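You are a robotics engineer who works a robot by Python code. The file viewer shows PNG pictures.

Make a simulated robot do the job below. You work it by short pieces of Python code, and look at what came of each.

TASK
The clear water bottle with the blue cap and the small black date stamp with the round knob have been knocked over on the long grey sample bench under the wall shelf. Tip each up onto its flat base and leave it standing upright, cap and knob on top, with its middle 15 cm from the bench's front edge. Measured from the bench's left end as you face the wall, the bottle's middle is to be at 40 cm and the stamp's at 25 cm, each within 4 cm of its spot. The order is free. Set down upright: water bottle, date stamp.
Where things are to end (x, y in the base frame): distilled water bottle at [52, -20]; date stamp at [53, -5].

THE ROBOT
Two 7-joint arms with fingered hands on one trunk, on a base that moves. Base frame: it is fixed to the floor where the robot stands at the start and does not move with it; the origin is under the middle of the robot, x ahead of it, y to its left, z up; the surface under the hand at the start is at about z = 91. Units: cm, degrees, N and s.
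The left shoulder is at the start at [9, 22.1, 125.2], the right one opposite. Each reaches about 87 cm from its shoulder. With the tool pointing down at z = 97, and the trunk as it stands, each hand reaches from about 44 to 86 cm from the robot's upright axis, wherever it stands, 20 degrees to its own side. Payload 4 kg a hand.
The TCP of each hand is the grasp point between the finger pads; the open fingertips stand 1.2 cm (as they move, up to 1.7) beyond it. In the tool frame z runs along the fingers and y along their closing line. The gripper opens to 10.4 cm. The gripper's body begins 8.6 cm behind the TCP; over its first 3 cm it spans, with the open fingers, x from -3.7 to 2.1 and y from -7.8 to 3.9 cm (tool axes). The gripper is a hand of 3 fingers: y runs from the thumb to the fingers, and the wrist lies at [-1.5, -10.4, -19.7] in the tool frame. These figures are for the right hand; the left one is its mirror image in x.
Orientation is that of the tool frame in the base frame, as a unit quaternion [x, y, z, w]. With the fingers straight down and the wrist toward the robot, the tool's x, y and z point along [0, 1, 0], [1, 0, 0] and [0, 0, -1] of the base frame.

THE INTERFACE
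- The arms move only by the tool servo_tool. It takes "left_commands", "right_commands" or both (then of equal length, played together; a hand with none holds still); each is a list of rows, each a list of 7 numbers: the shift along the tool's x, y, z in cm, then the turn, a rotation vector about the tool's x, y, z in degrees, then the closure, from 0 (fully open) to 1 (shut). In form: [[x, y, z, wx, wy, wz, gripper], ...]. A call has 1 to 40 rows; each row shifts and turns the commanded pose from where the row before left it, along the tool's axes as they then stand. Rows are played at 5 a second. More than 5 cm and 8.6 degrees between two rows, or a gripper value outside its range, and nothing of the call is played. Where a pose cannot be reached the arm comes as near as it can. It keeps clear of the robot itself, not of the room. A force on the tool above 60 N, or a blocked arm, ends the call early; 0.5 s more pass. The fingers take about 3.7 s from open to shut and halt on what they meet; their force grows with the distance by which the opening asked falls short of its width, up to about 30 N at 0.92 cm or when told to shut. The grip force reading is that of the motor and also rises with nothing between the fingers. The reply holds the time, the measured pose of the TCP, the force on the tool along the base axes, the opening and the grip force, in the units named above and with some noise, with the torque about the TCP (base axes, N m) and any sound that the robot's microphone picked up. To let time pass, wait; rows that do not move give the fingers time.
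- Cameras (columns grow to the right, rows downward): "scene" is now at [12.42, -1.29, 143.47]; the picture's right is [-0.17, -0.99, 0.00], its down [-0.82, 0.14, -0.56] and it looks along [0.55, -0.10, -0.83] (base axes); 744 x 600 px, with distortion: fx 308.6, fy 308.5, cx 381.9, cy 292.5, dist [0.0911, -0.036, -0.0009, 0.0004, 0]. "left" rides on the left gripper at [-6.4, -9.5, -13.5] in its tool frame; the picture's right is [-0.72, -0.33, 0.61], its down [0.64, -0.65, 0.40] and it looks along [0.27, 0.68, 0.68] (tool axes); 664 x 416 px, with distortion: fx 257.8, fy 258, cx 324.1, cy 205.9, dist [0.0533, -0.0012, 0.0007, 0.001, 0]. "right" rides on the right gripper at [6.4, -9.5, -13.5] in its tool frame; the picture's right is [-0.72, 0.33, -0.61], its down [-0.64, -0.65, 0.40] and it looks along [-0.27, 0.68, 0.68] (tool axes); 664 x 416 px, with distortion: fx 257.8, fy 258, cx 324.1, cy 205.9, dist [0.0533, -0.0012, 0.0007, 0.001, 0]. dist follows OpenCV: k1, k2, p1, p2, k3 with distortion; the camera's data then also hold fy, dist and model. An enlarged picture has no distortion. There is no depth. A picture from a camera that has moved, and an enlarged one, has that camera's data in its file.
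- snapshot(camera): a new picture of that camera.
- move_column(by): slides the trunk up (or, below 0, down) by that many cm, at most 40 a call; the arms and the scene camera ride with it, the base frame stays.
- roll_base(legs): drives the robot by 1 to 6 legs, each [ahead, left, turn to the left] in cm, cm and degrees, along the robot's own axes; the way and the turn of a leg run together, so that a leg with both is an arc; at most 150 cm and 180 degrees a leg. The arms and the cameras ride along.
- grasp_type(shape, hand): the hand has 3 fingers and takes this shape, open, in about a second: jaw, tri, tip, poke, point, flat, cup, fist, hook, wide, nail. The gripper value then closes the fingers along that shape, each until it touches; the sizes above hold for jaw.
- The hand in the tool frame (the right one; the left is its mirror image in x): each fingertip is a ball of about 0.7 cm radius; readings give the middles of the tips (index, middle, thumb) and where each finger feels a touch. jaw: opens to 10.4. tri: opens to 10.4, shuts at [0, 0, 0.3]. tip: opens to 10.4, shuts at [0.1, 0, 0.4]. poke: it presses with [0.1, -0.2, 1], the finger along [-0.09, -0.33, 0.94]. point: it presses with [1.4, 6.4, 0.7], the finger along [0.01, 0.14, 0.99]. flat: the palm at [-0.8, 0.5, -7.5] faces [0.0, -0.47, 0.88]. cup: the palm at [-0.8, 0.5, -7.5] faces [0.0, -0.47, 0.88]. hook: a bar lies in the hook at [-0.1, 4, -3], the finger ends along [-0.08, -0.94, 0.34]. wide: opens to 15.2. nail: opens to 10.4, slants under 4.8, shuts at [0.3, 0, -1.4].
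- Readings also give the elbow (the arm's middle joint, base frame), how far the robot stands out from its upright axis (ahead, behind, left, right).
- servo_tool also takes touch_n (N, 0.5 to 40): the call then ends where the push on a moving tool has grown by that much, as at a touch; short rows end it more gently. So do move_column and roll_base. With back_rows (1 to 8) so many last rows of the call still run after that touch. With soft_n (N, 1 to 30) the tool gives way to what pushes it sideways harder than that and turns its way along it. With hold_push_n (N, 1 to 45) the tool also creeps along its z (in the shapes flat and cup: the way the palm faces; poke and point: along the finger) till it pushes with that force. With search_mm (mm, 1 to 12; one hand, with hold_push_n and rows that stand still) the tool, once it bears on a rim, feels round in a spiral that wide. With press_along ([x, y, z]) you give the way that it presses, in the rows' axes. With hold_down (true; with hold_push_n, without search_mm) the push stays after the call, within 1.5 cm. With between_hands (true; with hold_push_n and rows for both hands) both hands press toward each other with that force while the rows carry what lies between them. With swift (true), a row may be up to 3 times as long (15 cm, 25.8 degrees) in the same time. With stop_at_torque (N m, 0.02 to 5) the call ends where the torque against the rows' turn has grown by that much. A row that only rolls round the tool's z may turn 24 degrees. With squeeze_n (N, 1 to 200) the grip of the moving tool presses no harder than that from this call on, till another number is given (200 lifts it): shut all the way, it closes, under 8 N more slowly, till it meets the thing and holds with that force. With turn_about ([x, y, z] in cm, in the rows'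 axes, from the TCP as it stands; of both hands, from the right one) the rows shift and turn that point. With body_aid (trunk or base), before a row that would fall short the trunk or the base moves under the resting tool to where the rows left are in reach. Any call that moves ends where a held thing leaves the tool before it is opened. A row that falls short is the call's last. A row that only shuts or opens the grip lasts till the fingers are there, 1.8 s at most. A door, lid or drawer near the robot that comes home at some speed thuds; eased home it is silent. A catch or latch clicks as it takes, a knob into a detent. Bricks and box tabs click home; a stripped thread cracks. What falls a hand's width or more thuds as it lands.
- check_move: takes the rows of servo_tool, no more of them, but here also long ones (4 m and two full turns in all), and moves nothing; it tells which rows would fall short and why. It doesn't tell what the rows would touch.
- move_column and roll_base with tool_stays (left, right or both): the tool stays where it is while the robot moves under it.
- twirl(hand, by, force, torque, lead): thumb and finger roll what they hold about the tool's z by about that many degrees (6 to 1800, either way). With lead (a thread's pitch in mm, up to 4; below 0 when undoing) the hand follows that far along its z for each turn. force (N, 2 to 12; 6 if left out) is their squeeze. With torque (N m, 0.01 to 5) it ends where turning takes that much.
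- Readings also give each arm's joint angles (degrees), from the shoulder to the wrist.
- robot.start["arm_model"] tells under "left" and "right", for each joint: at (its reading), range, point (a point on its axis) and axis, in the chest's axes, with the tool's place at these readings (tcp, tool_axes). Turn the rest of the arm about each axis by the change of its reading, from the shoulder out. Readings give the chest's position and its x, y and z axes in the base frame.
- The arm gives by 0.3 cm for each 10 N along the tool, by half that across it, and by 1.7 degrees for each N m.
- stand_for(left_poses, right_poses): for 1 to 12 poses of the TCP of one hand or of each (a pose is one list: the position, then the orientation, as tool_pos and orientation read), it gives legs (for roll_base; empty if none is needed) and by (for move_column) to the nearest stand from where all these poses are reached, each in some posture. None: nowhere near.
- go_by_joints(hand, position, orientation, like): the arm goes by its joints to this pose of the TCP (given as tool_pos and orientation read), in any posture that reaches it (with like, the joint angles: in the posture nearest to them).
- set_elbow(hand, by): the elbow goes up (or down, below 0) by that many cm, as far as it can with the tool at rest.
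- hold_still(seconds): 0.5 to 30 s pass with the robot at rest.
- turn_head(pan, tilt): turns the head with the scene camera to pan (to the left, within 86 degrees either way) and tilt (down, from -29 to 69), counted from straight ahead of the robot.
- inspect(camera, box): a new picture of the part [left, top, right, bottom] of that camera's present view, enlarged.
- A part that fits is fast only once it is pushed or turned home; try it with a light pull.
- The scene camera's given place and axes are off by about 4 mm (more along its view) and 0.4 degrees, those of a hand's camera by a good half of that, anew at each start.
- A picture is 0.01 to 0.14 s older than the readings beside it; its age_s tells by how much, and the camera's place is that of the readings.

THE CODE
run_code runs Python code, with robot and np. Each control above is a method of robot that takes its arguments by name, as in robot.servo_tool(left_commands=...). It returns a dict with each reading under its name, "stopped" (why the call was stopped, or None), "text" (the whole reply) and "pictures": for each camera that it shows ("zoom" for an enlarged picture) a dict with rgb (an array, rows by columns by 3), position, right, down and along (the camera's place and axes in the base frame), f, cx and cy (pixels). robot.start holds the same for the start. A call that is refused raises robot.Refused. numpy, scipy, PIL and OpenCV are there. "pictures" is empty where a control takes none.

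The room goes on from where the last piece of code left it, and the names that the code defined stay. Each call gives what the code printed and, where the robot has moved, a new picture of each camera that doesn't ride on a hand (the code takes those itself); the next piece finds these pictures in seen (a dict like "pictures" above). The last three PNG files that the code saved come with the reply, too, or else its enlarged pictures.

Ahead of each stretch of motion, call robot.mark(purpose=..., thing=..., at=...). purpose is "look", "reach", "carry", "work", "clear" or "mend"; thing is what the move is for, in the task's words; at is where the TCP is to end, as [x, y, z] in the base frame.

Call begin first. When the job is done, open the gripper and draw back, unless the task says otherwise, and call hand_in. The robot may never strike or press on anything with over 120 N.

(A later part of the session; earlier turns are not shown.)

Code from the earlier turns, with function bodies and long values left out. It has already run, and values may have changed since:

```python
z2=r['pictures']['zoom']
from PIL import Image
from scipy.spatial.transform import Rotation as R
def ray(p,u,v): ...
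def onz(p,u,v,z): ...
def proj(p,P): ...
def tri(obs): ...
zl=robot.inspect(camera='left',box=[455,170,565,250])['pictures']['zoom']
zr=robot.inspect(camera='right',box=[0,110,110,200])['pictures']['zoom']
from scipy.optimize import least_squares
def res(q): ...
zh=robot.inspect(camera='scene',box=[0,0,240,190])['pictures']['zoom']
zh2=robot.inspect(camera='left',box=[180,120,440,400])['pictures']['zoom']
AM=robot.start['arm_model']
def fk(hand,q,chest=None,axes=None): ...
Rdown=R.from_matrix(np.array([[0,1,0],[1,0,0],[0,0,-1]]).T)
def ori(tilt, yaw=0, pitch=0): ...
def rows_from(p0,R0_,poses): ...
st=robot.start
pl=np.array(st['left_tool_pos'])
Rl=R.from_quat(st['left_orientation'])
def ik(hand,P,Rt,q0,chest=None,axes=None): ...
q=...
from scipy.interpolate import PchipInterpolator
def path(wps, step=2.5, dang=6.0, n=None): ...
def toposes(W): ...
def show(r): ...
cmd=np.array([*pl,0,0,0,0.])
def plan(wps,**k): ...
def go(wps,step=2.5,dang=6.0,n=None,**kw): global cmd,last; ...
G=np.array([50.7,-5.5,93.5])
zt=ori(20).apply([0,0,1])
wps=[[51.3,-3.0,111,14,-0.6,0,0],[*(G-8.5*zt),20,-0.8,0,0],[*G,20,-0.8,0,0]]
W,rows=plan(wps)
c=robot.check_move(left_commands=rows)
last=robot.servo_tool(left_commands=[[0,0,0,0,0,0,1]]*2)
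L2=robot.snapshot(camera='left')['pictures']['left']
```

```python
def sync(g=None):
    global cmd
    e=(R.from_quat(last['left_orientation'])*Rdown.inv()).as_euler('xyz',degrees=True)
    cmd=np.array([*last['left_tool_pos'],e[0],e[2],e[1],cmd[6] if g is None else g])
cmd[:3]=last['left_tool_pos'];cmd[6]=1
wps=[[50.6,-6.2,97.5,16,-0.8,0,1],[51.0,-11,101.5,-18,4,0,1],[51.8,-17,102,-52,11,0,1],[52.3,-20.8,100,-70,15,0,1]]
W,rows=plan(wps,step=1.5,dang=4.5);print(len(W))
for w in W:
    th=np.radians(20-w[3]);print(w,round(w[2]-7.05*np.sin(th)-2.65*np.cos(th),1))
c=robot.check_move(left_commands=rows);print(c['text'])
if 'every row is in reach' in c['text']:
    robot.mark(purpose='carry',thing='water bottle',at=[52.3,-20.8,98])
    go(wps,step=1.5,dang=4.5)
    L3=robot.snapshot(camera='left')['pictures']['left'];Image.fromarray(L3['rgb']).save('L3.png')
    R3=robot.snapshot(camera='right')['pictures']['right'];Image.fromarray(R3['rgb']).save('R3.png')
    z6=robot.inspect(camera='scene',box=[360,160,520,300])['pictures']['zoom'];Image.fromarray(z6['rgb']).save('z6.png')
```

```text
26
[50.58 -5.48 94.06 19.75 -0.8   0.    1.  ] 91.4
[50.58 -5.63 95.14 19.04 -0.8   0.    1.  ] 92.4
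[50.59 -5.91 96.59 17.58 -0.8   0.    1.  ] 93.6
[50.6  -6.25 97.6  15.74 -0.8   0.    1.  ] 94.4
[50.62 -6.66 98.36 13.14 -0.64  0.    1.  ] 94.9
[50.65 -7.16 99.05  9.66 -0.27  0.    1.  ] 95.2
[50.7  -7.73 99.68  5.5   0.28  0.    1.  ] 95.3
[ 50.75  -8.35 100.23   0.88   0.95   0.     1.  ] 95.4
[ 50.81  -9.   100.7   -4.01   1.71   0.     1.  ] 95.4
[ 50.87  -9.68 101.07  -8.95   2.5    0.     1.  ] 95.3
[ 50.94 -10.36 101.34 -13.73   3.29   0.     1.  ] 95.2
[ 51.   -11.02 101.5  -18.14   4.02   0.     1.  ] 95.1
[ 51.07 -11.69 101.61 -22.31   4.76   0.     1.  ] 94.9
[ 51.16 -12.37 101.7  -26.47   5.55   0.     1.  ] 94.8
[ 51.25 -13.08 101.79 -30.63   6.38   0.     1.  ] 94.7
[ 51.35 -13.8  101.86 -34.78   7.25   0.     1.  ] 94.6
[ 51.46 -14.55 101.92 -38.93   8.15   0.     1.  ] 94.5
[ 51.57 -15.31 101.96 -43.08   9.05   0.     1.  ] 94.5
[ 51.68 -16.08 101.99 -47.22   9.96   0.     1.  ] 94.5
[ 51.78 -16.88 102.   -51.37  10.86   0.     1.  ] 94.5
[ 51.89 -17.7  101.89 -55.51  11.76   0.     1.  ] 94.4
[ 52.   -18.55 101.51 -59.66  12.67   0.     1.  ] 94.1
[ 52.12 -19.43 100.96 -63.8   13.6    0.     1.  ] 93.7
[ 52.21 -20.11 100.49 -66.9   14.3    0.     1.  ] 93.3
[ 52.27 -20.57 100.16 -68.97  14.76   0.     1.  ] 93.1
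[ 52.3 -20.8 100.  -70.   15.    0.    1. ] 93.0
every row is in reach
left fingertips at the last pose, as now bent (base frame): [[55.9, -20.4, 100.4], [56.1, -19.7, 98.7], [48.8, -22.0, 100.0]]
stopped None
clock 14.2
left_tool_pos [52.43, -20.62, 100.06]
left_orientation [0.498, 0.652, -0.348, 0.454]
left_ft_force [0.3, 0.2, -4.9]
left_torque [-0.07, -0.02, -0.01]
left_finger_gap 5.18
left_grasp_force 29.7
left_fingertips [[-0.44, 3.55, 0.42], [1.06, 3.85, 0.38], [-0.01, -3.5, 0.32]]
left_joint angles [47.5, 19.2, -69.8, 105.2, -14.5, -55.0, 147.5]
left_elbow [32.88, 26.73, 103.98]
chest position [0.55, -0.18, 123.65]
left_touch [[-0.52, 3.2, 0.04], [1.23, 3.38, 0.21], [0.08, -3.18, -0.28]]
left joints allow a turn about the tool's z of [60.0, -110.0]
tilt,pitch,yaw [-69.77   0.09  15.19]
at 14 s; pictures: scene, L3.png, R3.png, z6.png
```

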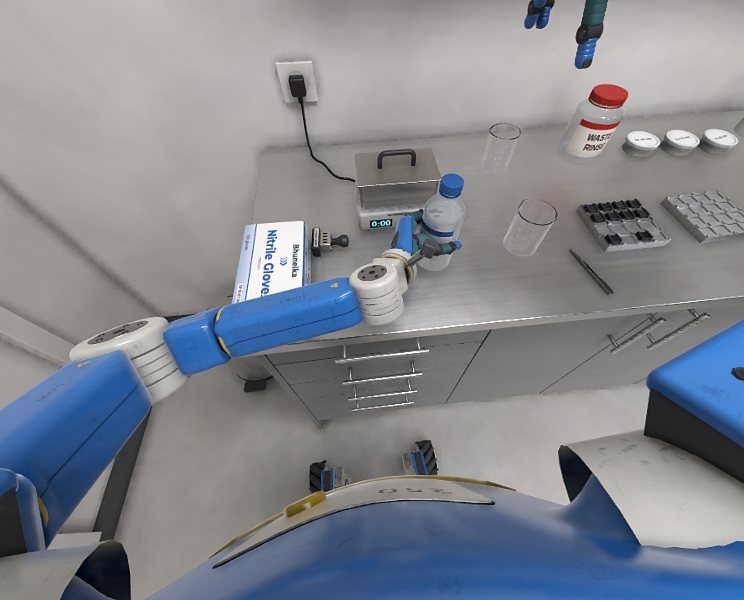

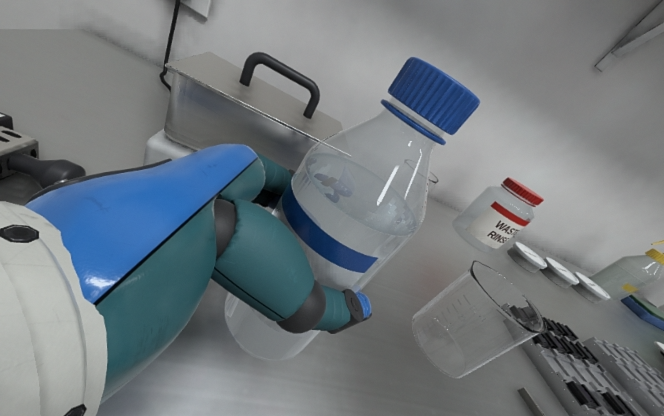

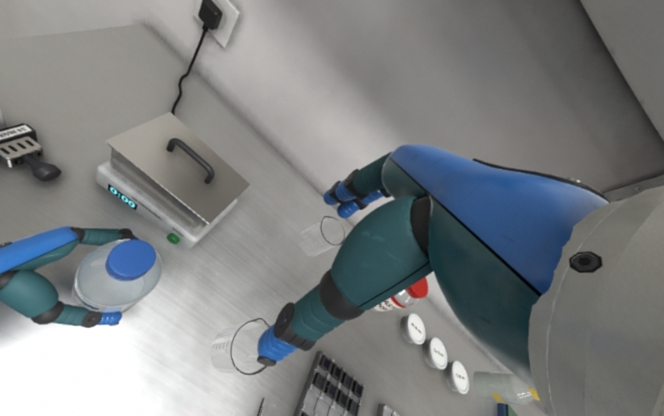

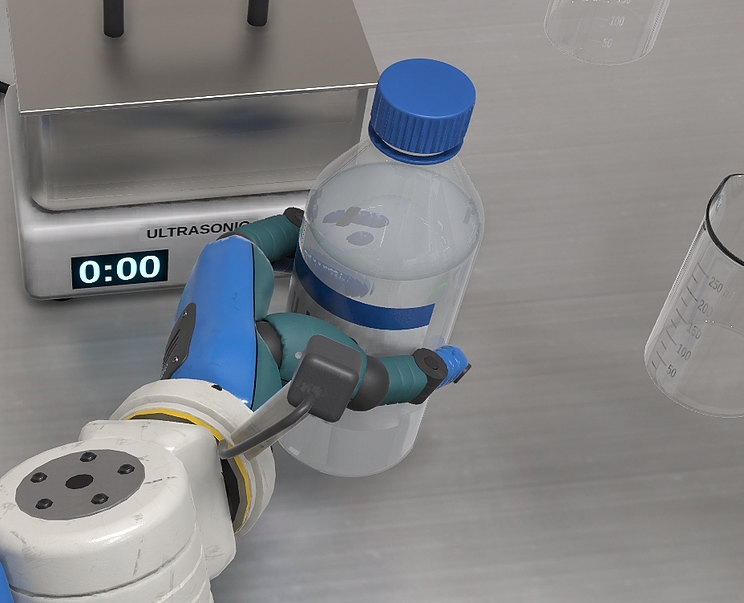

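```python
print('cap top',tri([(z6,426,87),(R3,131,258)]))
sync(1)
rows=rows_from(cmd[:3],ori(*cmd[3:6]),[(cmd[:3]+np.array([0,0,-d]),ori(*cmd[3:6]),1) for d in (0.4,0.9,1.3,1.6,1.85,2.05,2.25,2.45,2.65,2.85)])
last=robot.servo_tool(left_commands=rows,touch_n=4);show(last)
L4=robot.snapshot(camera='left')['pictures']['left'];Image.fromarray(L4['rgb']).save('L4.png')
z7=robot.inspect(camera='scene',box=[360,160,520,300])['pictures']['zoom'];Image.fromarray(z7['rgb']).save('z7.png')
```

```text
cap top (array([ 52.12, -19.71, 112.06]), [0.07, 0.07])
stopped stopped in row 8 (left hand): the force on the tool changed by as much as was asked; the commanded pose now lies on the row's line, as far along as the tool got
clock 16.3
left_tool_pos [52.32, -20.79, 97.98]
left_orientation [0.498, 0.653, -0.348, 0.453]
left_ft_force [-0.2, 0.7, -3.6]
left_torque [-0.04, -0.03, -0.01]
left_finger_gap 5.18
left_grasp_force 30.1
left_fingertips [[-0.44, 3.55, 0.42], [1.06, 3.85, 0.38], [-0.01, -3.5, 0.32]]
left_joint angles [45.7, 18.7, -70.6, 102.9, -17.3, -52.8, 148.7]
left_elbow [32.22, 26.97, 103.06]
chest position [0.52, -0.17, 123.65]
left_touch [[-0.58, 3.25, -0.03], [1.18, 3.29, 0.18], [-0.04, -3.26, -0.31]]
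left joints allow a turn about the tool's z of [60.0, -110.0]
stopped in row 8 (left hand) the force on the tool changed by as much as was asked; the commanded pose now lies on the row's line, as far along as the tool got
tilt,pitch,yaw [-69.64   0.19  15.21]
at 16 s; pictures: scene, L4.png, z7.png
```

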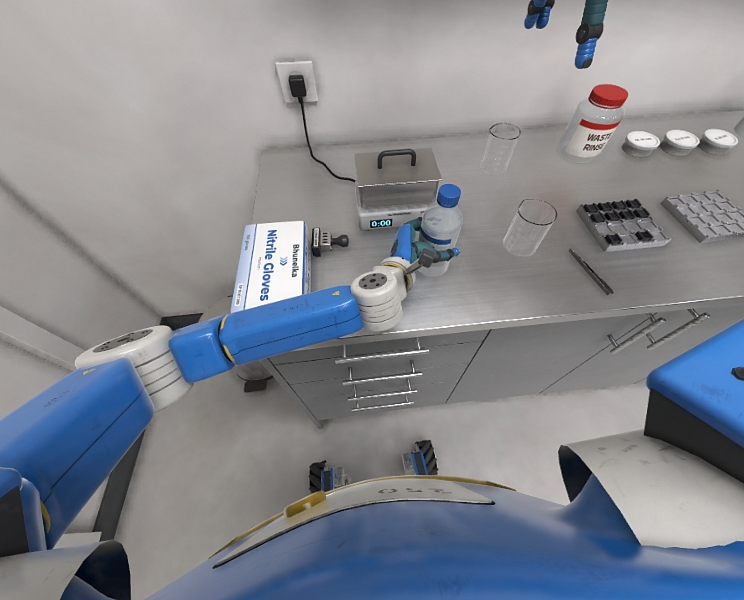

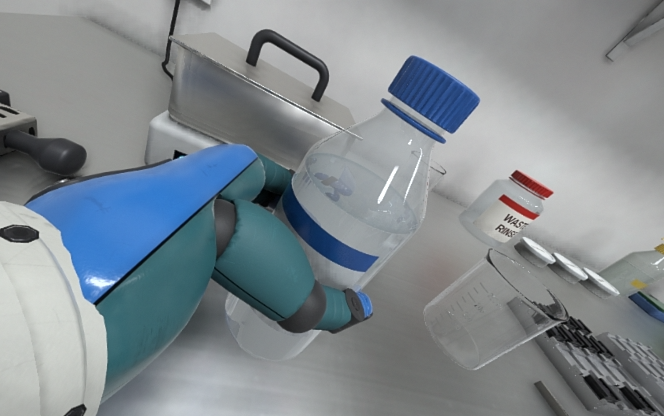

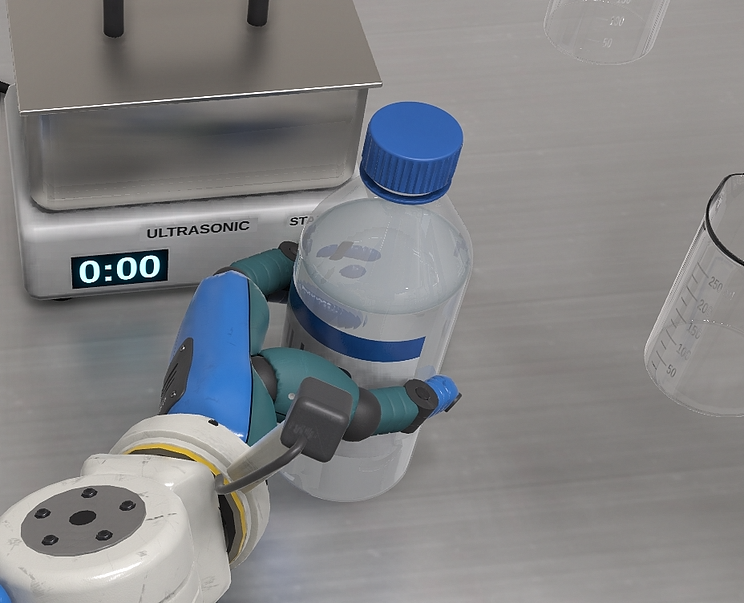

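```python
robot.mark(purpose='clear',thing='water bottle',at=[50.3,-13.4,101])
last=robot.servo_tool(left_commands=[[0,0,0,0,0,0,0]]);show(last)
L5=robot.snapshot(camera='left')['pictures']['left'];Image.fromarray(L5['rgb']).save('L5.png')
z8=robot.inspect(camera='scene',box=[290,210,370,275])['pictures']['zoom'];Image.fromarray(z8['rgb']).save('z8.png')
zr3=robot.inspect(camera='right',box=[0,110,110,200])['pictures']['zoom'];Image.fromarray(zr3['rgb']).save('zr3.png')
print(z8['position'],zr3['position'])
```

```text
stopped None
clock 18.7
left_tool_pos [52.34, -20.68, 98.05]
left_orientation [0.498, 0.653, -0.347, 0.454]
left_ft_force [-0.2, 0.4, 0.0]
left_torque [0.02, -0.02, -0.02]
left_finger_gap 9.75
left_grasp_force 0.1
left_fingertips [[-0.55, 5.96, 0.31], [1.14, 5.97, 0.36], [-0.04, -5.97, 0.04]]
left_joint angles [45.6, 18.7, -70.6, 102.9, -17.3, -52.7, 148.6]
left_elbow [32.22, 26.97, 103.06]
chest position [0.25, -0.32, 123.76]
left_mean force [0.02, 0.08, -0.98]
right_mean force [0.31, 0.08, 0.04]
left joints allow a turn about the tool's z of [60.0, -120.0]
tilt,pitch,yaw [-69.66   0.06  15.3 ]
[ 12.41  -1.45 143.46] [ 44.32 -22.97 141.62]
at 19 s; pictures: scene, L5.png, z8.png, zr3.png
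```

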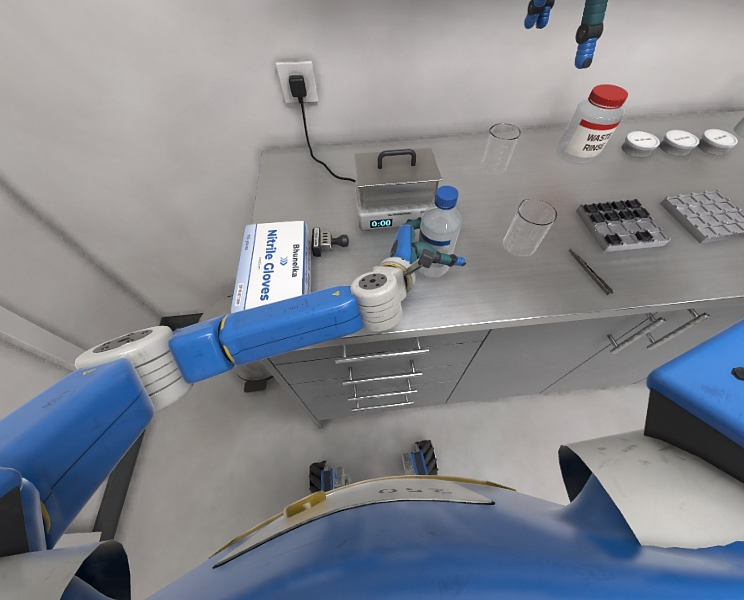

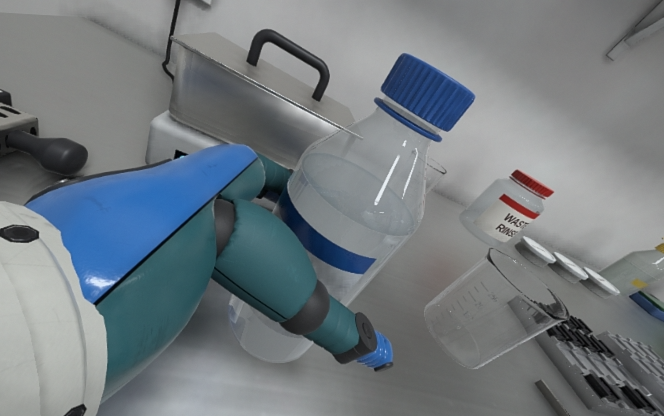

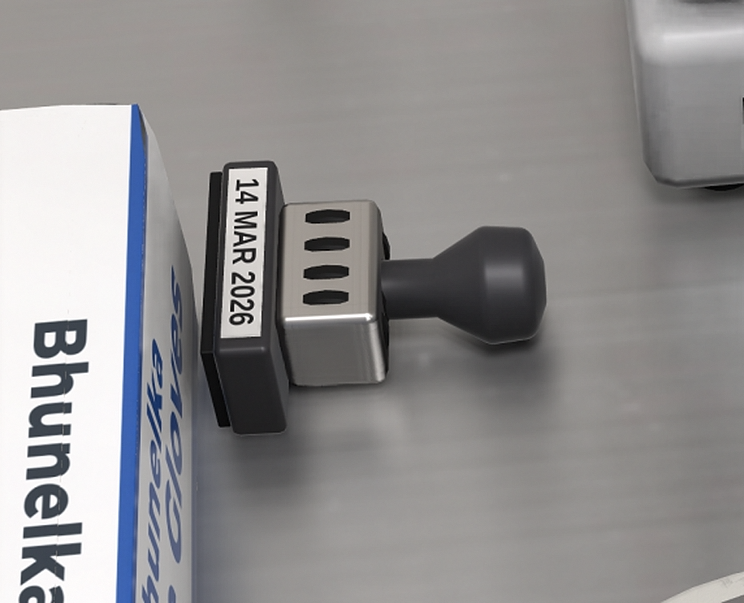

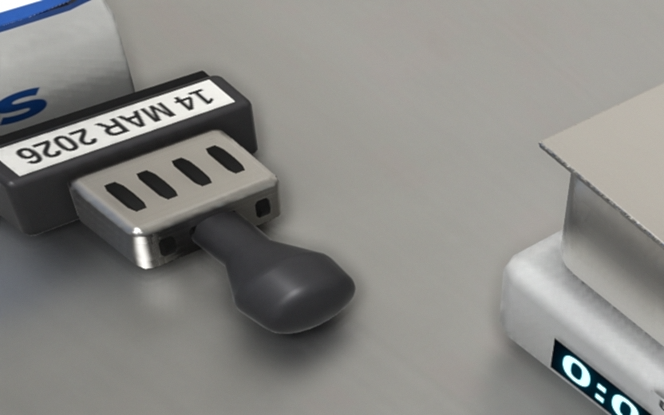

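```python
def spheres(g):
    h=5.9-5.15*g
    S=[('itip',[-0.6,h,0.3],.7),('mtip',[1.1,h,0.4],.7),('ttip',[0,-h,0.2],.8),('idip',[-0.7,h+.4,-1.4],.95),('mdip',[1.2,h+.5,-1.4],.95),('ipip',[-1,h*.6+2.3,-3.7],1.1),('mpip',[1.3,h*.6+2.7,-3.7],1.1),
       ('ikn',[-1.1,2.6,-7.6],1.4),('mkn',[1.5,2.6,-7.6],1.4),('tdip',[-.2,-h*.8-.9,-2.1],1.1),('tmcp',[-.5,-4.8,-5.5],1.4),('tb',[-.8,-3.2,-8.5],1.7),('palm',[.8,-.5,-9.3],2.9),('palm2',[.9,-3.5,-11.2],3.1),('flange',[1.5,-6.5,-14.6],4.0),('wrist',[1.5,-10.4,-19.7],5.2),('cam',[-6.4,-9.8,-14],2.2)]
    return S
def boxd(P,lo,hi):
    d=np.maximum(np.array(lo)-P,P-np.array(hi));return np.linalg.norm(np.maximum(d,0))+min(d.max(),0)
def cyld(P,c,r,top):
    d=np.array([np.linalg.norm(P[:2]-c)-r,P[2]-top]);return np.linalg.norm(np.maximum(d,0))+min(d.max(),0)
OB=dict(bottle=lambda P:min(cyld(P,[52,-19.5],3.7,105.5),cyld(P,[52,-19.5],2,110)),us=lambda P:boxd(P,[64.2,-23,90],[76,-5.5,103.8]),glove=lambda P:boxd(P,[42.2,6.2,90],[64,19,97.7]),bench=lambda P:boxd(P,[37.5,-100,0],[100,21,90.9]))
def clear(W):
    for w in W:
        Rt=ori(*w[3:6]);out=''
        for k,f in OB.items():
            d,n=min((f(w[:3]+Rt.apply(c))-r,n) for n,c,r in spheres(min(w[6],.63)));out+=f' {k}:{d:.1f}({n})'
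        print(w.round(1),out)
sync(0)
zt=ori(*cmd[3:6]).apply([0,0,1])
wa=[[*(cmd[:3]-3.5*zt),*cmd[3:6],0],[*(cmd[:3]-7*zt),-67,15,0,0],[52.5,-5,103,-38,8,0,0],[57.5,0.8,102.5,-5,-1,0,0],[61.3,2.0,99,17,-5.3,0,0]]
W,rows=plan(wa,step=2,dang=5.5);clear(W)
print(robot.check_move(left_commands=rows)['text'])
W2=path([W[-1],[61.55,2.2,92.7,25,-5.3,0,.3]],step=1.2);clear(W2)
W3=path([[61.55,2.2,92.7,25,-5.3,0,1],[61,1.2,96,21,-4,0,1],[57,-2.5,99,-20,16,0,1],[53,-5,96,-65,40,0,1],[53,-5,94.2,-65,40,0,1]],step=1.5,dang=6);clear(W3)
WW=np.vstack([W[1::2],W2[1::2],W3[1::2],W3[-1:]])
print(robot.check_move(left_commands=rows_from(cmd[:3],ori(*cmd[3:6]),toposes(WW)))['text'])
```

```text
[ 52.2 -20.1  98.3 -69.7  15.3   0.1   0. ]  bottle:0.9(tdip) us:5.3(idip) glove:8.1(wrist) bench:5.5(mtip)
[ 51.9 -19.   98.7 -69.7  15.3   0.1   0. ]  bottle:1.3(tdip) us:5.6(idip) glove:7.6(wrist) bench:5.9(mtip)
[ 51.4 -17.3  99.4 -69.6  15.3   0.1   0. ]  bottle:1.8(ttip) us:6.0(idip) glove:6.9(wrist) bench:6.6(mtip)
[ 50.8 -15.6 100.  -68.5  15.2   0.    0. ]  bottle:2.4(itip) us:6.6(idip) glove:6.9(wrist) bench:7.3(mtip)
[ 50.6 -13.9 100.6 -66.4  14.9   0.    0. ]  bottle:3.5(ttip) us:6.8(idip) glove:7.2(wrist) bench:7.9(mtip)
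[ 50.7 -12.2 101.2 -63.   14.2   0.    0. ]  bottle:4.5(ttip) us:6.6(idip) glove:7.1(flange) bench:8.4(mtip)
[ 51.  -10.4 101.8 -58.1  13.1   0.    0. ]  bottle:5.6(ttip) us:6.3(idip) glove:7.8(flange) bench:9.0(mtip)
[ 51.4  -8.7 102.3 -52.5  11.7   0.    0. ]  bottle:6.9(ttip) us:5.8(idip) glove:8.9(flange) bench:9.6(mtip)
[ 51.8  -7.  102.7 -46.5  10.2   0.    0. ]  bottle:8.3(ttip) us:5.4(idip) glove:9.6(palm) bench:10.1(mtip)
[ 52.3  -5.6 103.  -40.7   8.7   0.    0. ]  bottle:9.5(ttip) us:5.0(idip) glove:9.3(mpip) bench:10.3(mtip)
[ 52.7  -4.5 103.  -35.6   7.4   0.    0. ]  bottle:10.6(ttip) us:4.8(idip) glove:8.9(mdip) bench:10.4(mtip)
[ 53.3  -3.3 103.  -30.6   6.    0.    0. ]  bottle:11.6(ttip) us:4.6(idip) glove:8.3(mdip) bench:10.5(mtip)
[ 54.   -2.3 102.9 -25.7   4.6   0.    0. ]  bottle:12.6(ttip) us:4.4(idip) glove:7.7(mdip) bench:10.5(mtip)
[ 54.8  -1.3 102.9 -20.7   3.1   0.    0. ]  bottle:13.5(ttip) us:4.4(idip) glove:7.0(mtip) bench:10.5(mtip)
[ 55.7  -0.5 102.8 -15.7   1.7   0.    0. ]  bottle:14.4(ttip) us:4.5(idip) glove:6.4(mtip) bench:10.5(mtip)
[ 56.5   0.2 102.7 -10.8   0.4   0.    0. ]  bottle:14.4(cam) us:4.6(idip) glove:5.9(mtip) bench:10.5(mtip)
[ 57.4   0.7 102.5  -5.8  -0.8   0.    0. ]  bottle:13.5(cam) us:4.7(idip) glove:5.5(mtip) bench:10.4(mtip)
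[ 58.2   1.1 102.2  -0.7  -1.9   0.    0. ]  bottle:12.5(cam) us:4.8(ipip) glove:5.2(mtip) bench:10.2(mtip)
[ 59.1   1.5 101.5   4.3  -3.    0.    0. ]  bottle:11.2(cam) us:4.5(ipip) glove:4.6(mtip) bench:9.6(itip)
[ 59.9   1.8 100.6   9.4  -4.    0.    0. ]  bottle:9.9(cam) us:4.2(ipip) glove:4.0(ttip) bench:8.6(itip)
[60.6  1.9 99.8 13.2 -4.6  0.   0. ]  bottle:9.0(cam) us:4.0(ipip) glove:3.4(ttip) bench:7.8(itip)
[61.1  2.  99.3 15.7 -5.1  0.   0. ]  bottle:8.2(cam) us:3.5(ikn) glove:3.1(ttip) bench:7.2(itip)
[61.3  2.  99.  17.  -5.3  0.   0. ]  bottle:7.8(cam) us:3.2(ikn) glove:3.0(ttip) bench:6.9(itip)
every row is in reach
left fingertips at the last pose, as now bent (base frame): [[67.2, 0.8, 98.4], [67.4, 2.5, 98.8], [55.4, 2.5, 98.7]]
[61.3  2.  98.7 17.4 -5.3  0.   0. ]  bottle:7.5(cam) us:3.0(ikn) glove:2.9(ttip) bench:6.6(itip)
[61.3  2.  98.  18.2 -5.3  0.   0. ]  bottle:7.0(cam) us:2.7(ikn) glove:2.8(ttip) bench:6.0(itip)
[61.4  2.1 97.1 19.5 -5.3  0.   0.1]  bottle:6.4(cam) us:2.4(ikn) glove:2.8(ttip) bench:5.0(itip)
[61.4  2.1 96.1 20.7 -5.3  0.   0.1]  bottle:5.9(cam) us:2.3(ikn) glove:2.8(ttip) bench:4.0(itip)
[61.5  2.1 95.1 21.9 -5.3  0.   0.2]  bottle:5.6(cam) us:2.2(ikn) glove:2.7(ttip) bench:3.0(itip)
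[61.5  2.2 94.2 23.2 -5.3  0.   0.2]  bottle:5.4(cam) us:2.1(ikn) glove:2.7(ttip) bench:2.0(itip)
[61.5  2.2 93.4 24.1 -5.3  0.   0.3]  bottle:5.3(cam) us:2.0(ikn) glove:2.7(ttip) bench:1.3(itip)
[61.5  2.2 92.9 24.7 -5.3  0.   0.3]  bottle:5.2(cam) us:1.9(ikn) glove:2.7(ttip) bench:0.8(itip)
[61.6  2.2 92.7 25.  -5.3  0.   0.3]  bottle:5.1(cam) us:1.9(ikn) glove:2.7(ttip) bench:0.6(itip)
[61.5  2.1 93.2 24.7 -5.2  0.   1. ]  bottle:5.0(cam) us:1.8(ikn) glove:2.5(mtip) bench:1.1(itip)
[61.4  1.8 94.3 23.8 -5.   0.   1. ]  bottle:4.9(cam) us:1.7(ikn) glove:2.8(mtip) bench:2.2(itip)
[61.1  1.4 95.6 21.9 -4.3  0.   1. ]  bottle:4.7(cam) us:1.5(ikn) glove:3.2(mtip) bench:3.5(itip)
[60.8  0.9 96.4 19.5 -3.4  0.   1. ]  bottle:4.8(cam) us:1.5(ikn) glove:3.5(mtip) bench:4.3(itip)
[60.4  0.5 97.  15.8 -1.8  0.   1. ]  bottle:5.3(cam) us:1.7(ikn) glove:3.9(mtip) bench:4.9(itip)
[59.9 -0.  97.5 11.1  0.4  0.   1. ]  bottle:6.0(cam) us:2.1(ikn) glove:4.3(mtip) bench:5.5(itip)
[59.4 -0.5 98.   5.6  3.   0.   1. ]  bottle:6.8(cam) us:2.8(ipip) glove:4.8(mtip) bench:6.0(itip)
[58.8 -1.  98.4 -0.3  6.   0.   1. ]  bottle:7.5(cam) us:3.0(ipip) glove:5.1(mdip) bench:6.4(mtip)
[58.3 -1.5 98.7 -6.4  9.1  0.   1. ]  bottle:8.3(cam) us:3.4(ipip) glove:5.3(mdip) bench:6.6(mtip)
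[ 57.7  -2.   98.9 -12.4  12.1   0.    1. ]  bottle:9.2(cam) us:3.8(ipip) glove:5.5(mdip) bench:6.7(mtip)
[ 57.2  -2.4  99.  -18.1  15.    0.    1. ]  bottle:10.0(cam) us:4.4(ipip) glove:5.7(mdip) bench:6.7(mtip)
[ 56.7  -2.7  99.  -23.4  17.8   0.    1. ]  bottle:10.8(cam) us:4.9(idip) glove:5.5(mpip) bench:6.6(mtip)
[ 56.1  -3.1  98.9 -29.6  21.    0.    1. ]  bottle:10.9(ttip) us:5.3(itip) glove:5.2(mpip) bench:6.4(mtip)
[ 55.5  -3.5  98.7 -36.2  24.5   0.    1. ]  bottle:10.4(ttip) us:5.8(itip) glove:4.8(mpip) bench:6.1(mtip)
[ 54.9  -3.9  98.5 -42.9  28.1   0.    1. ]  bottle:9.8(ttip) us:6.3(itip) glove:4.5(mpip) bench:5.8(mtip)
[ 54.4  -4.2  98.2 -49.4  31.5   0.    1. ]  bottle:9.3(ttip) us:6.9(itip) glove:4.0(mkn) bench:5.5(mtip)
[ 53.9  -4.5  97.8 -55.2  34.7   0.    1. ]  bottle:8.8(ttip) us:7.4(itip) glove:3.2(mkn) bench:5.0(mtip)
[ 53.4  -4.8  97.3 -60.   37.3   0.    1. ]  bottle:8.5(ttip) us:7.8(itip) glove:2.7(mkn) bench:4.5(mtip)
[ 53.1  -4.9  96.8 -63.4  39.1   0.    1. ]  bottle:8.3(ttip) us:8.2(itip) glove:2.4(palm) bench:4.0(mtip)
[ 53.   -5.   96.2 -64.9  40.    0.    1. ]  bottle:8.2(ttip) us:8.3(itip) glove:2.2(palm) bench:3.4(mtip)
[ 53.   -5.   95.4 -65.   40.    0.    1. ]  bottle:8.2(ttip) us:8.3(itip) glove:2.0(palm) bench:2.7(mtip)
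[ 53.   -5.   94.6 -65.   40.    0.    1. ]  bottle:8.2(ttip) us:8.3(itip) glove:1.9(palm) bench:1.8(mtip)
[ 53.   -5.   94.2 -65.   40.    0.    1. ]  bottle:8.2(ttip) us:8.3(itip) glove:1.8(flange) bench:1.4(mtip)
every row is in reach
left fingertips at the last pose, as now bent (base frame): [[57.9, -1.7, 94.5], [57.5, -1.2, 92.9], [48.5, -9.0, 94.0]]
at 21 s; pictures: scene
```

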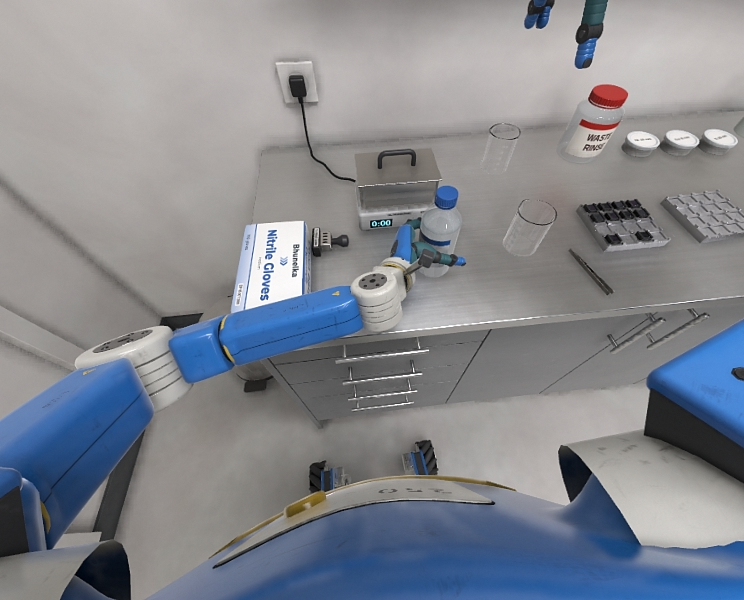

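```python
go([[*(cmd[:3]-7.5*zt),*cmd[3:6],0]],step=2.5)
if last['stopped'] is None:
    robot.mark(purpose='reach',thing='date stamp',at=[61.55,2.2,92.7])
    go(wa[2:],step=2,dang=5.5)
    if last['stopped'] is None:
        last=robot.grasp_type(shape='tip',hand='left');show(last)
L6=robot.snapshot(camera='left')['pictures']['left'];Image.fromarray(L6['rgb']).save('L6.png')
u,v=proj(L6,[61.5,2,92.4]);print(u,v)
zl6=robot.inspect(camera='left',box=[int(u-110),int(v-80),int(u+110),int(v+80)])['pictures']['zoom'];Image.fromarray(zl6['rgb']).save('zl6.png')
R6=robot.inspect(camera='right',box=[0,60,240,260])['pictures']['zoom'];Image.fromarray(R6['rgb']).save('R6.png')
```

```text
stopped None
clock 25.0
left_tool_pos [50.48, -13.87, 100.5]
left_orientation [0.498, 0.653, -0.348, 0.453]
left_ft_force [-0.7, 0.1, -0.6]
left_torque [0.01, 0.02, -0.03]
left_finger_gap 9.75
left_grasp_force 0.0
left_fingertips [[-0.55, 5.96, 0.31], [1.14, 5.97, 0.36], [-0.04, -5.97, 0.04]]
left_joint angles [43.5, 31.0, -69.0, 117.6, -13.9, -55.0, 147.2]
left_elbow [30.81, 33.54, 104.5]
chest position [0.29, -0.1, 123.78]
left joints allow a turn about the tool's z of [60.0, -120.0]
tilt,pitch,yaw [-69.64   0.19  15.21]
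stopped None
clock 29.4
left_tool_pos [61.43, 1.82, 98.78]
left_orientation [0.732, 0.666, 0.109, -0.097]
left_ft_force [-0.2, 0.6, 0.3]
left_torque [0.01, -0.01, -0.01]
left_finger_gap 9.75
left_grasp_force 0.1
left_fingertips [[-0.55, 5.96, 0.31], [1.14, 5.97, 0.36], [-0.04, -5.97, 0.04]]
left_joint angles [89.7, 34.3, -89.9, 95.0, 52.2, -78.9, 76.6]
left_elbow [40.77, 28.21, 127.43]
chest position [0.35, -0.21, 123.53]
left joints allow a turn about the tool's z of [130.0, -100.0]
tilt,pitch,yaw [16.77 -0.18 -5.43]
stopped None
clock 30.3
left_tool_pos [61.46, 1.83, 98.74]
left_orientation [0.732, 0.666, 0.109, -0.097]
left_ft_force [0.0, 0.2, 0.4]
left_torque [-0.02, 0.0, -0.01]
left_finger_gap 9.74
left_grasp_force 0.1
left_fingertips [[-0.02, 5.78, 0.16], [0.84, -0.28, -4.59], [-0.04, -5.97, 0.04]]
left_joint angles [89.7, 34.2, -89.9, 94.8, 52.2, -78.9, 76.5]
left_elbow [40.49, 28.12, 127.3]
chest position [0.33, -0.19, 123.53]
tilt,pitch,yaw [16.77 -0.18 -5.43]
393.187133406033 264.45788167565405
at 31 s; pictures: scene, L6.png, zl6.png, R6.png
```

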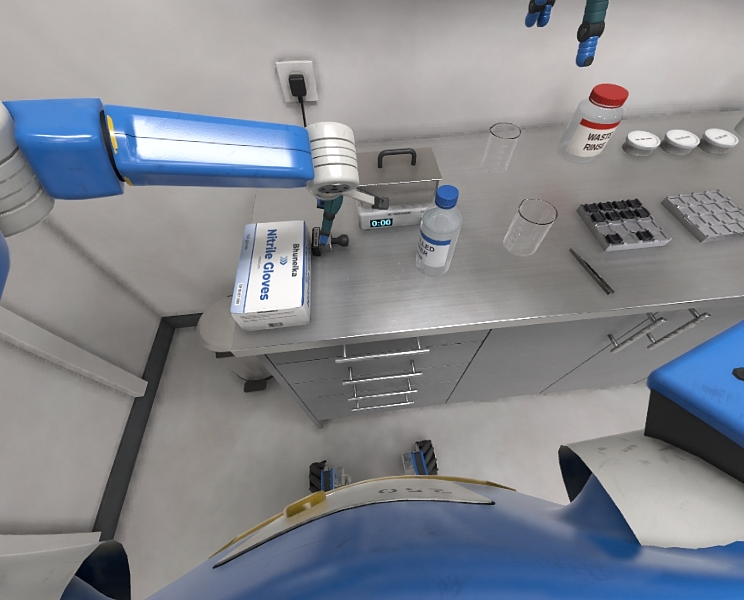

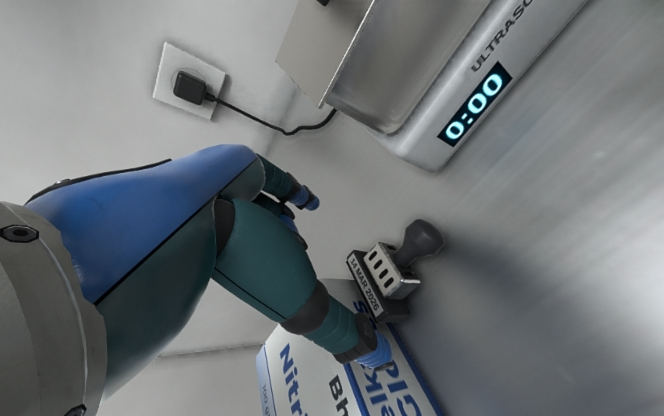

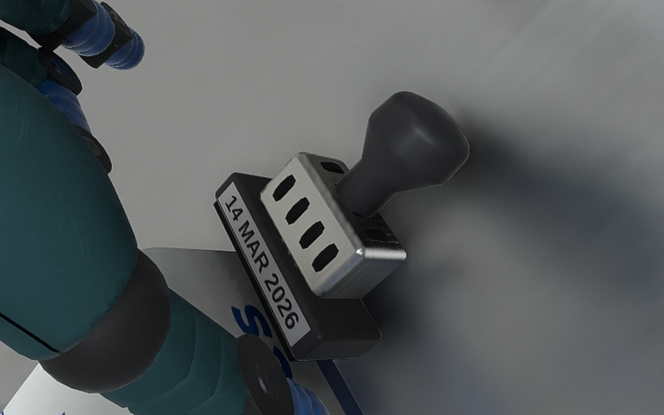

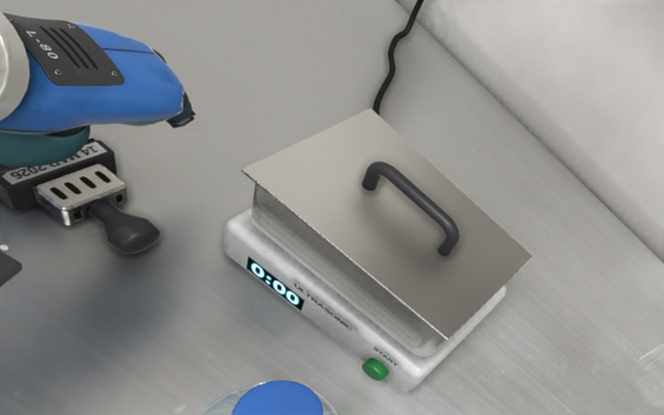

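```python
for a,b,c,d in zip([(332,216),(331,244),(331,272),(330,297)],[(279,165),(301,187),(323,209),(344,231)],[(225,161),(191,174),(157,186),(124,198)],[(284,187),(298,210),(312,235),(325,257)]):
    print('slot',tri([(z2,*a),(zl,*b),(zr,*c),(zl6,*d)]), tri([(zl,*b),(zl6,*d)]),onz(zl6,*d,93.5))
print('knob',tri([(z2,500,285),(zl,459,133),(zr,294,290),(zl6,417,141)]))
print('lid corner',tri([(R6,243,171),(L6,320,108)]))
print('index tip',proj(zl6,np.array(last['left_tool_pos'])+R.from_quat(last['left_orientation']).apply(last['left_fingertips'][0])))
print(cmd)
```

```text
slot (array([62.9 ,  2.48, 93.47]), [0.09, 0.05, 0.05, 0.07]) (array([62.85,  2.46, 93.43]), [0.01, 0.01]) [62.79  2.42 93.5 ]
slot (array([61.99,  2.56, 93.46]), [0.1, 0.04, 0.04, 0.08]) (array([61.96,  2.54, 93.41]), [0.02, 0.02]) [61.87  2.49 93.5 ]
slot (array([61.1 ,  2.64, 93.47]), [0.08, 0.02, 0.06, 0.1]) (array([61.05,  2.63, 93.43]), [0.04, 0.04]) [60.96  2.59 93.5 ]
slot (array([60.29,  2.72, 93.48]), [0.08, 0.04, 0.05, 0.08]) (array([60.26,  2.71, 93.41]), [0.02, 0.02]) [60.19  2.66 93.5 ]
knob (array([61.17, -1.31, 92.28]), [0.13, 0.09, 0.13, 0.13])
lid corner (array([ 64.74,  -5.88, 102.87]), [0.08, 0.08])
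index tip [120.49  45.62]
[61.3  2.  99.  17.  -5.3  0.   0. ]
at 31 s; pictures: none, as the robot has not moved
```

```python
sync(0);cmd[:3]=[61.42,1.86,98.8]
go([[61.53,2.3,92.67,25,-5.3,0,.3]],step=1.2)
L7=robot.snapshot(camera='left')['pictures']['left'];Image.fromarray(L7['rgb']).save('L7.png')
zl7=robot.inspect(camera='left',box=[240,180,460,340])['pictures']['zoom'];Image.fromarray(zl7['rgb']).save('zl7.png')
z9=robot.inspect(camera='scene',box=[290,205,380,280])['pictures']['zoom'];Image.fromarray(z9['rgb']).save('z9.png')
```

```text
stopped None
clock 35.0
left_tool_pos [61.7, 2.38, 92.79]
left_orientation [0.723, 0.657, 0.16, -0.144]
left_ft_force [-0.7, -0.7, -0.4]
left_torque [0.01, 0.01, -0.01]
left_finger_gap 7.34
left_grasp_force 0.2
left_fingertips [[0.02, 4.31, 0.37], [0.85, -0.4, -4.7], [-0.11, -4.45, 0.32]]
left_joint angles [86.8, 26.4, -96.1, 87.7, 47.1, -80.5, 77.0]
left_elbow [40.99, 24.86, 123.66]
chest position [0.36, -0.2, 123.74]
left joints allow a turn about the tool's z of [120.0, -80.0]
tilt,pitch,yaw [24.85 -0.12 -5.5 ]
at 35 s; pictures: scene, L7.png, zl7.png, z9.png
```

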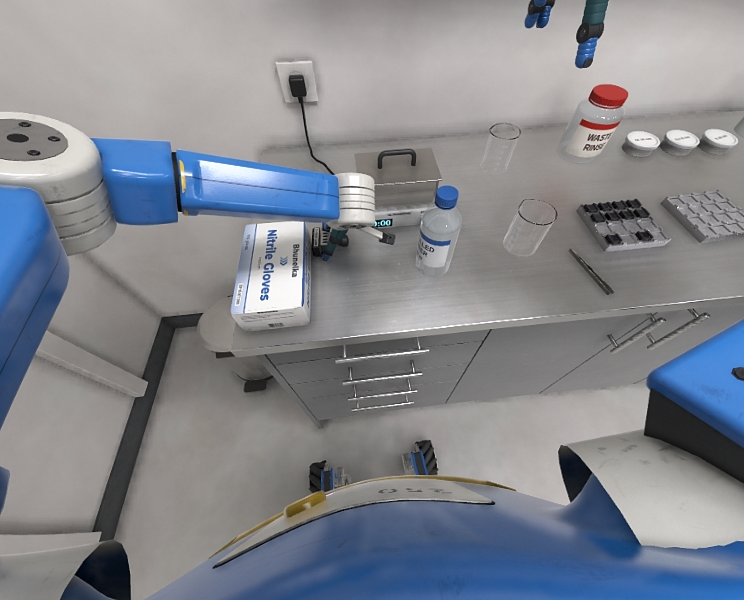

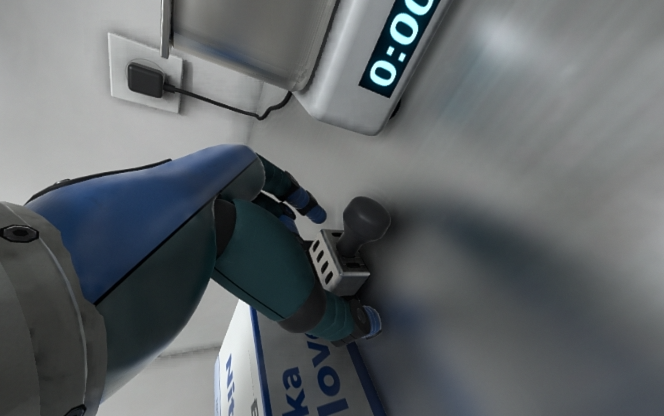

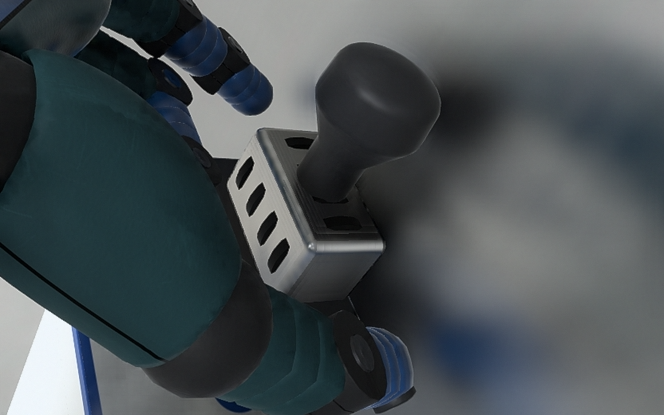

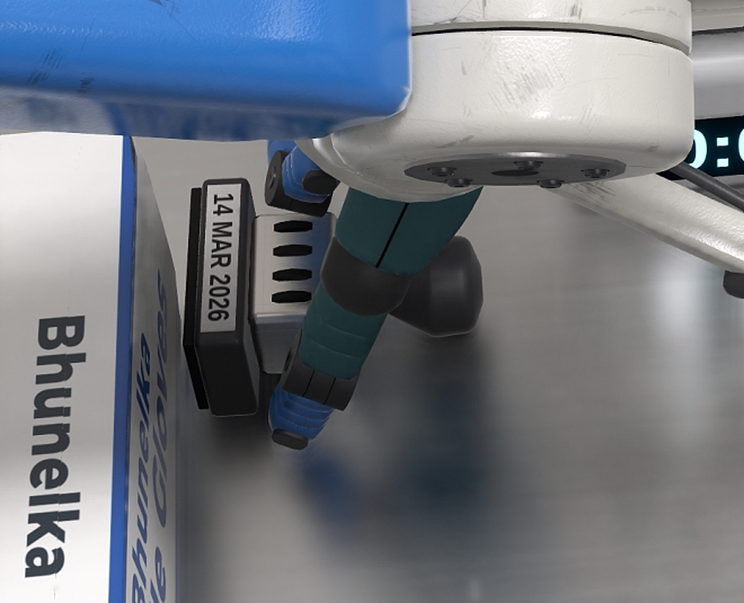

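```python
last=robot.servo_tool(left_commands=[[0,0,0,0,0,0,1]]*2,squeeze_n=14);show(last)
zl8=robot.inspect(camera='left',box=[240,180,460,340])['pictures']['zoom'];Image.fromarray(zl8['rgb']).save('zl8.png')
z10=robot.inspect(camera='scene',box=[290,205,380,280])['pictures']['zoom'];Image.fromarray(z10['rgb']).save('z10.png')
g2=last
```

```text
stopped None
clock 37.6
left_tool_pos [61.69, 2.39, 92.8]
left_orientation [0.723, 0.657, 0.16, -0.144]
left_ft_force [0.1, -1.1, -0.3]
left_torque [0.02, -0.02, -0.01]
left_finger_gap 3.19
left_grasp_force 14.3
left_fingertips [[-0.01, 2.0, 0.42], [0.9, -0.36, -5.32], [0.0, -2.77, 0.26]]
left_joint angles [86.8, 26.5, -96.1, 87.7, 47.1, -80.5, 77.0]
left_elbow [40.99, 24.86, 123.66]
chest position [0.35, -0.2, 123.74]
left_mean force [-0.24, 0.11, 0.04]
left_touch [[-0.05, 1.69, 0.46], None, [0.08, -2.27, 0.27]]
right_mean force [0.15, 0.0, 0.11]
left joints allow a turn about the tool's z of [120.0, -80.0]
tilt,pitch,yaw [24.85 -0.12 -5.5 ]
at 38 s; pictures: scene, zl8.png, z10.png
```

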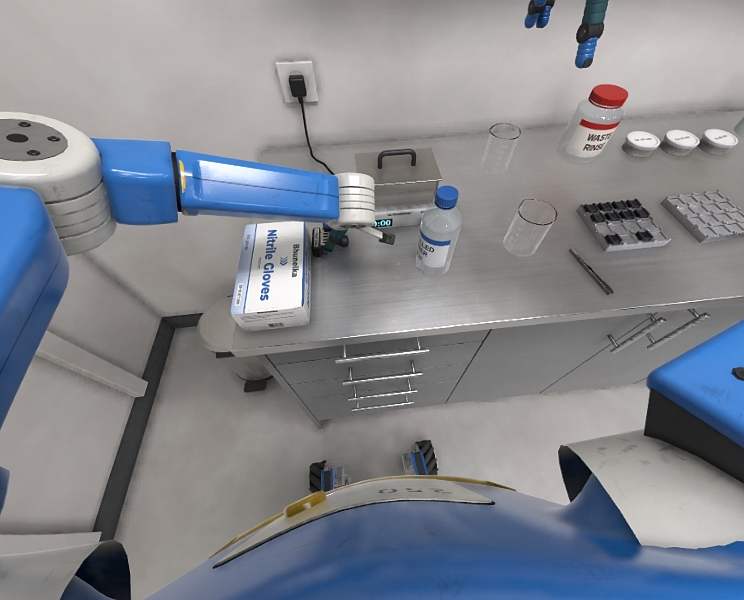

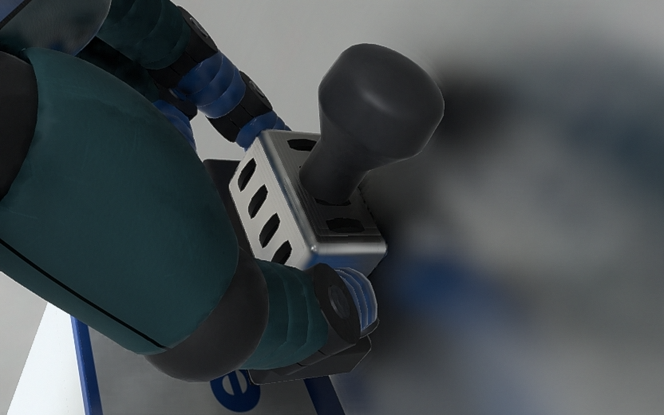

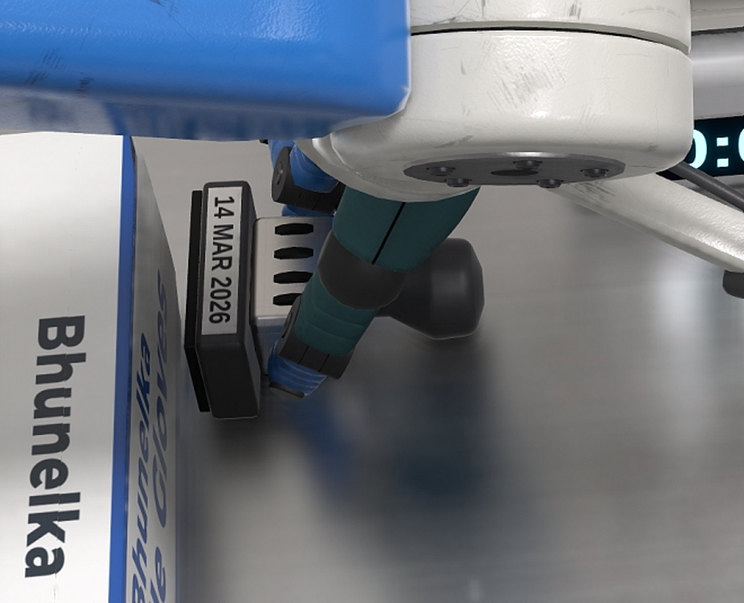

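```python
sync(1)
wps=[[60.9,1.5,95.8,20,-4,0,1],[57,-2.2,99,-20,18,0,1],[53.1,-4.7,95.8,-65.5,42,0,1]]
W,rows=plan(wps,step=1.4,dang=5);clear(W)
c=robot.check_move(left_commands=rows);print(c['text'])
if 'every row is in reach' in c['text']:
    robot.mark(purpose='carry',thing='date stamp',at=[53.1,-4.7,93.95])
    go(wps,step=1.4,dang=5)
    zl9=robot.inspect(camera='left',box=[240,180,460,340])['pictures']['zoom'];Image.fromarray(zl9['rgb']).save('zl9.png')
    z11=robot.inspect(camera='scene',box=[270,205,420,335])['pictures']['zoom'];Image.fromarray(z11['rgb']).save('z11.png')
    R9=robot.inspect(camera='right',box=[0,150,200,320])['pictures']['zoom'];Image.fromarray(R9['rgb']).save('R9.png')
```

```text
[61.6  2.3 93.3 24.3 -5.4 -0.1  1. ]  bottle:5.3(cam) us:2.0(ikn) glove:2.3(mtip) bench:1.2(itip)
[61.4  2.  94.3 23.1 -5.1 -0.1  1. ]  bottle:5.2(cam) us:2.0(ikn) glove:2.6(mtip) bench:2.2(itip)
[61.   1.6 95.5 21.  -4.3 -0.   1. ]  bottle:5.2(cam) us:1.9(ikn) glove:2.9(mtip) bench:3.4(itip)
[60.7  1.3 96.2 18.3 -3.3  0.   1. ]  bottle:5.4(cam) us:2.0(ikn) glove:3.2(mtip) bench:4.1(itip)
[60.3  0.9 96.7 15.  -1.8  0.   1. ]  bottle:5.7(cam) us:2.1(ikn) glove:3.6(mtip) bench:4.7(itip)
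[59.9  0.4 97.2 11.2  0.1  0.   1. ]  bottle:6.3(cam) us:2.5(ikn) glove:3.9(mtip) bench:5.2(itip)
[59.5  0.  97.7  7.   2.5  0.   1. ]  bottle:7.0(cam) us:2.9(ikn) glove:4.2(mtip) bench:5.7(itip)
[59.  -0.4 98.1  2.5  5.   0.   1. ]  bottle:7.4(cam) us:3.3(ipip) glove:4.6(mdip) bench:6.1(mtip)
[58.6 -0.8 98.4 -2.2  7.8  0.   1. ]  bottle:7.9(cam) us:3.6(ipip) glove:4.8(mdip) bench:6.4(mtip)
[58.2 -1.2 98.7 -6.9 10.6  0.   1. ]  bottle:8.5(cam) us:3.8(ipip) glove:5.0(mdip) bench:6.5(mtip)
[ 57.7  -1.6  98.9 -11.7  13.3   0.    1. ]  bottle:9.1(cam) us:4.2(ipip) glove:5.1(mdip) bench:6.6(mtip)
[ 57.3  -1.9  99.  -16.3  16.    0.    1. ]  bottle:9.8(cam) us:4.6(ipip) glove:5.3(mdip) bench:6.7(mtip)
[ 56.9  -2.2  99.  -20.7  18.4   0.    1. ]  bottle:10.4(cam) us:5.0(idip) glove:5.3(mpip) bench:6.6(mtip)
[ 56.6  -2.5  99.  -24.9  20.6   0.    1. ]  bottle:10.9(cam) us:5.2(itip) glove:5.1(mpip) bench:6.5(mtip)
[ 56.2  -2.8  98.9 -29.2  22.9   0.    1. ]  bottle:11.2(ttip) us:5.5(itip) glove:4.9(mpip) bench:6.4(mtip)
[ 55.8  -3.1  98.7 -33.4  25.2   0.    1. ]  bottle:10.7(ttip) us:5.7(itip) glove:4.7(mpip) bench:6.2(mtip)
[ 55.4  -3.4  98.6 -37.7  27.5   0.    1. ]  bottle:10.4(ttip) us:6.0(itip) glove:4.4(mpip) bench:6.0(mtip)
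[ 55.1  -3.6  98.3 -42.   29.7   0.    1. ]  bottle:10.0(ttip) us:6.3(itip) glove:4.2(mpip) bench:5.7(mtip)
[ 54.7  -3.8  98.  -46.2  32.    0.    1. ]  bottle:9.6(ttip) us:6.7(itip) glove:4.0(mpip) bench:5.3(mtip)
[ 54.3  -4.1  97.6 -50.5  34.2   0.    1. ]  bottle:9.3(ttip) us:7.0(itip) glove:3.4(mkn) bench:4.9(mtip)
[ 54.   -4.3  97.2 -54.8  36.4   0.    1. ]  bottle:9.0(ttip) us:7.4(itip) glove:2.8(mkn) bench:4.5(mtip)
[ 53.6  -4.5  96.7 -59.1  38.7   0.    1. ]  bottle:8.8(ttip) us:7.8(itip) glove:2.3(mkn) bench:3.9(mtip)
[ 53.4  -4.6  96.3 -62.3  40.3   0.    1. ]  bottle:8.6(ttip) us:8.1(itip) glove:2.1(mkn) bench:3.5(mtip)
[ 53.2  -4.7  96.  -64.4  41.4   0.    1. ]  bottle:8.5(ttip) us:8.2(itip) glove:2.0(palm) bench:3.2(mtip)
[ 53.1  -4.7  95.8 -65.5  42.    0.    1. ]  bottle:8.4(ttip) us:8.3(itip) glove:2.0(palm) bench:3.0(mtip)
every row is in reach
left fingertips at the last pose, as now bent (base frame): [[54.7, -3.6, 95.6], [49.1, -1.1, 97.2], [51.0, -6.9, 95.6]]
stopped None
clock 43.1
left_tool_pos [52.9, -4.76, 95.77]
left_orientation [0.343, 0.769, -0.219, 0.492]
left_ft_force [-0.5, 0.2, -0.4]
left_torque [0.02, 0.0, -0.04]
left_finger_gap 3.21
left_grasp_force 13.4
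left_fingertips [[-0.01, 2.0, 0.42], [0.89, -0.31, -5.91], [0.0, -2.77, 0.26]]
left_joint angles [38.1, 30.5, -71.8, 117.9, -24.5, -80.9, 155.9]
left_elbow [28.8, 33.96, 102.19]
chest position [0.37, -0.18, 123.56]
left_touch [[-0.03, 1.72, 0.43], None, [0.03, -2.31, 0.3]]
left joints allow a turn about the tool's z of [300.0, -100.0]
tilt,pitch,yaw [-65.2   -0.04  41.95]
at 43 s; pictures: scene, zl9.png, z11.png, R9.png
```

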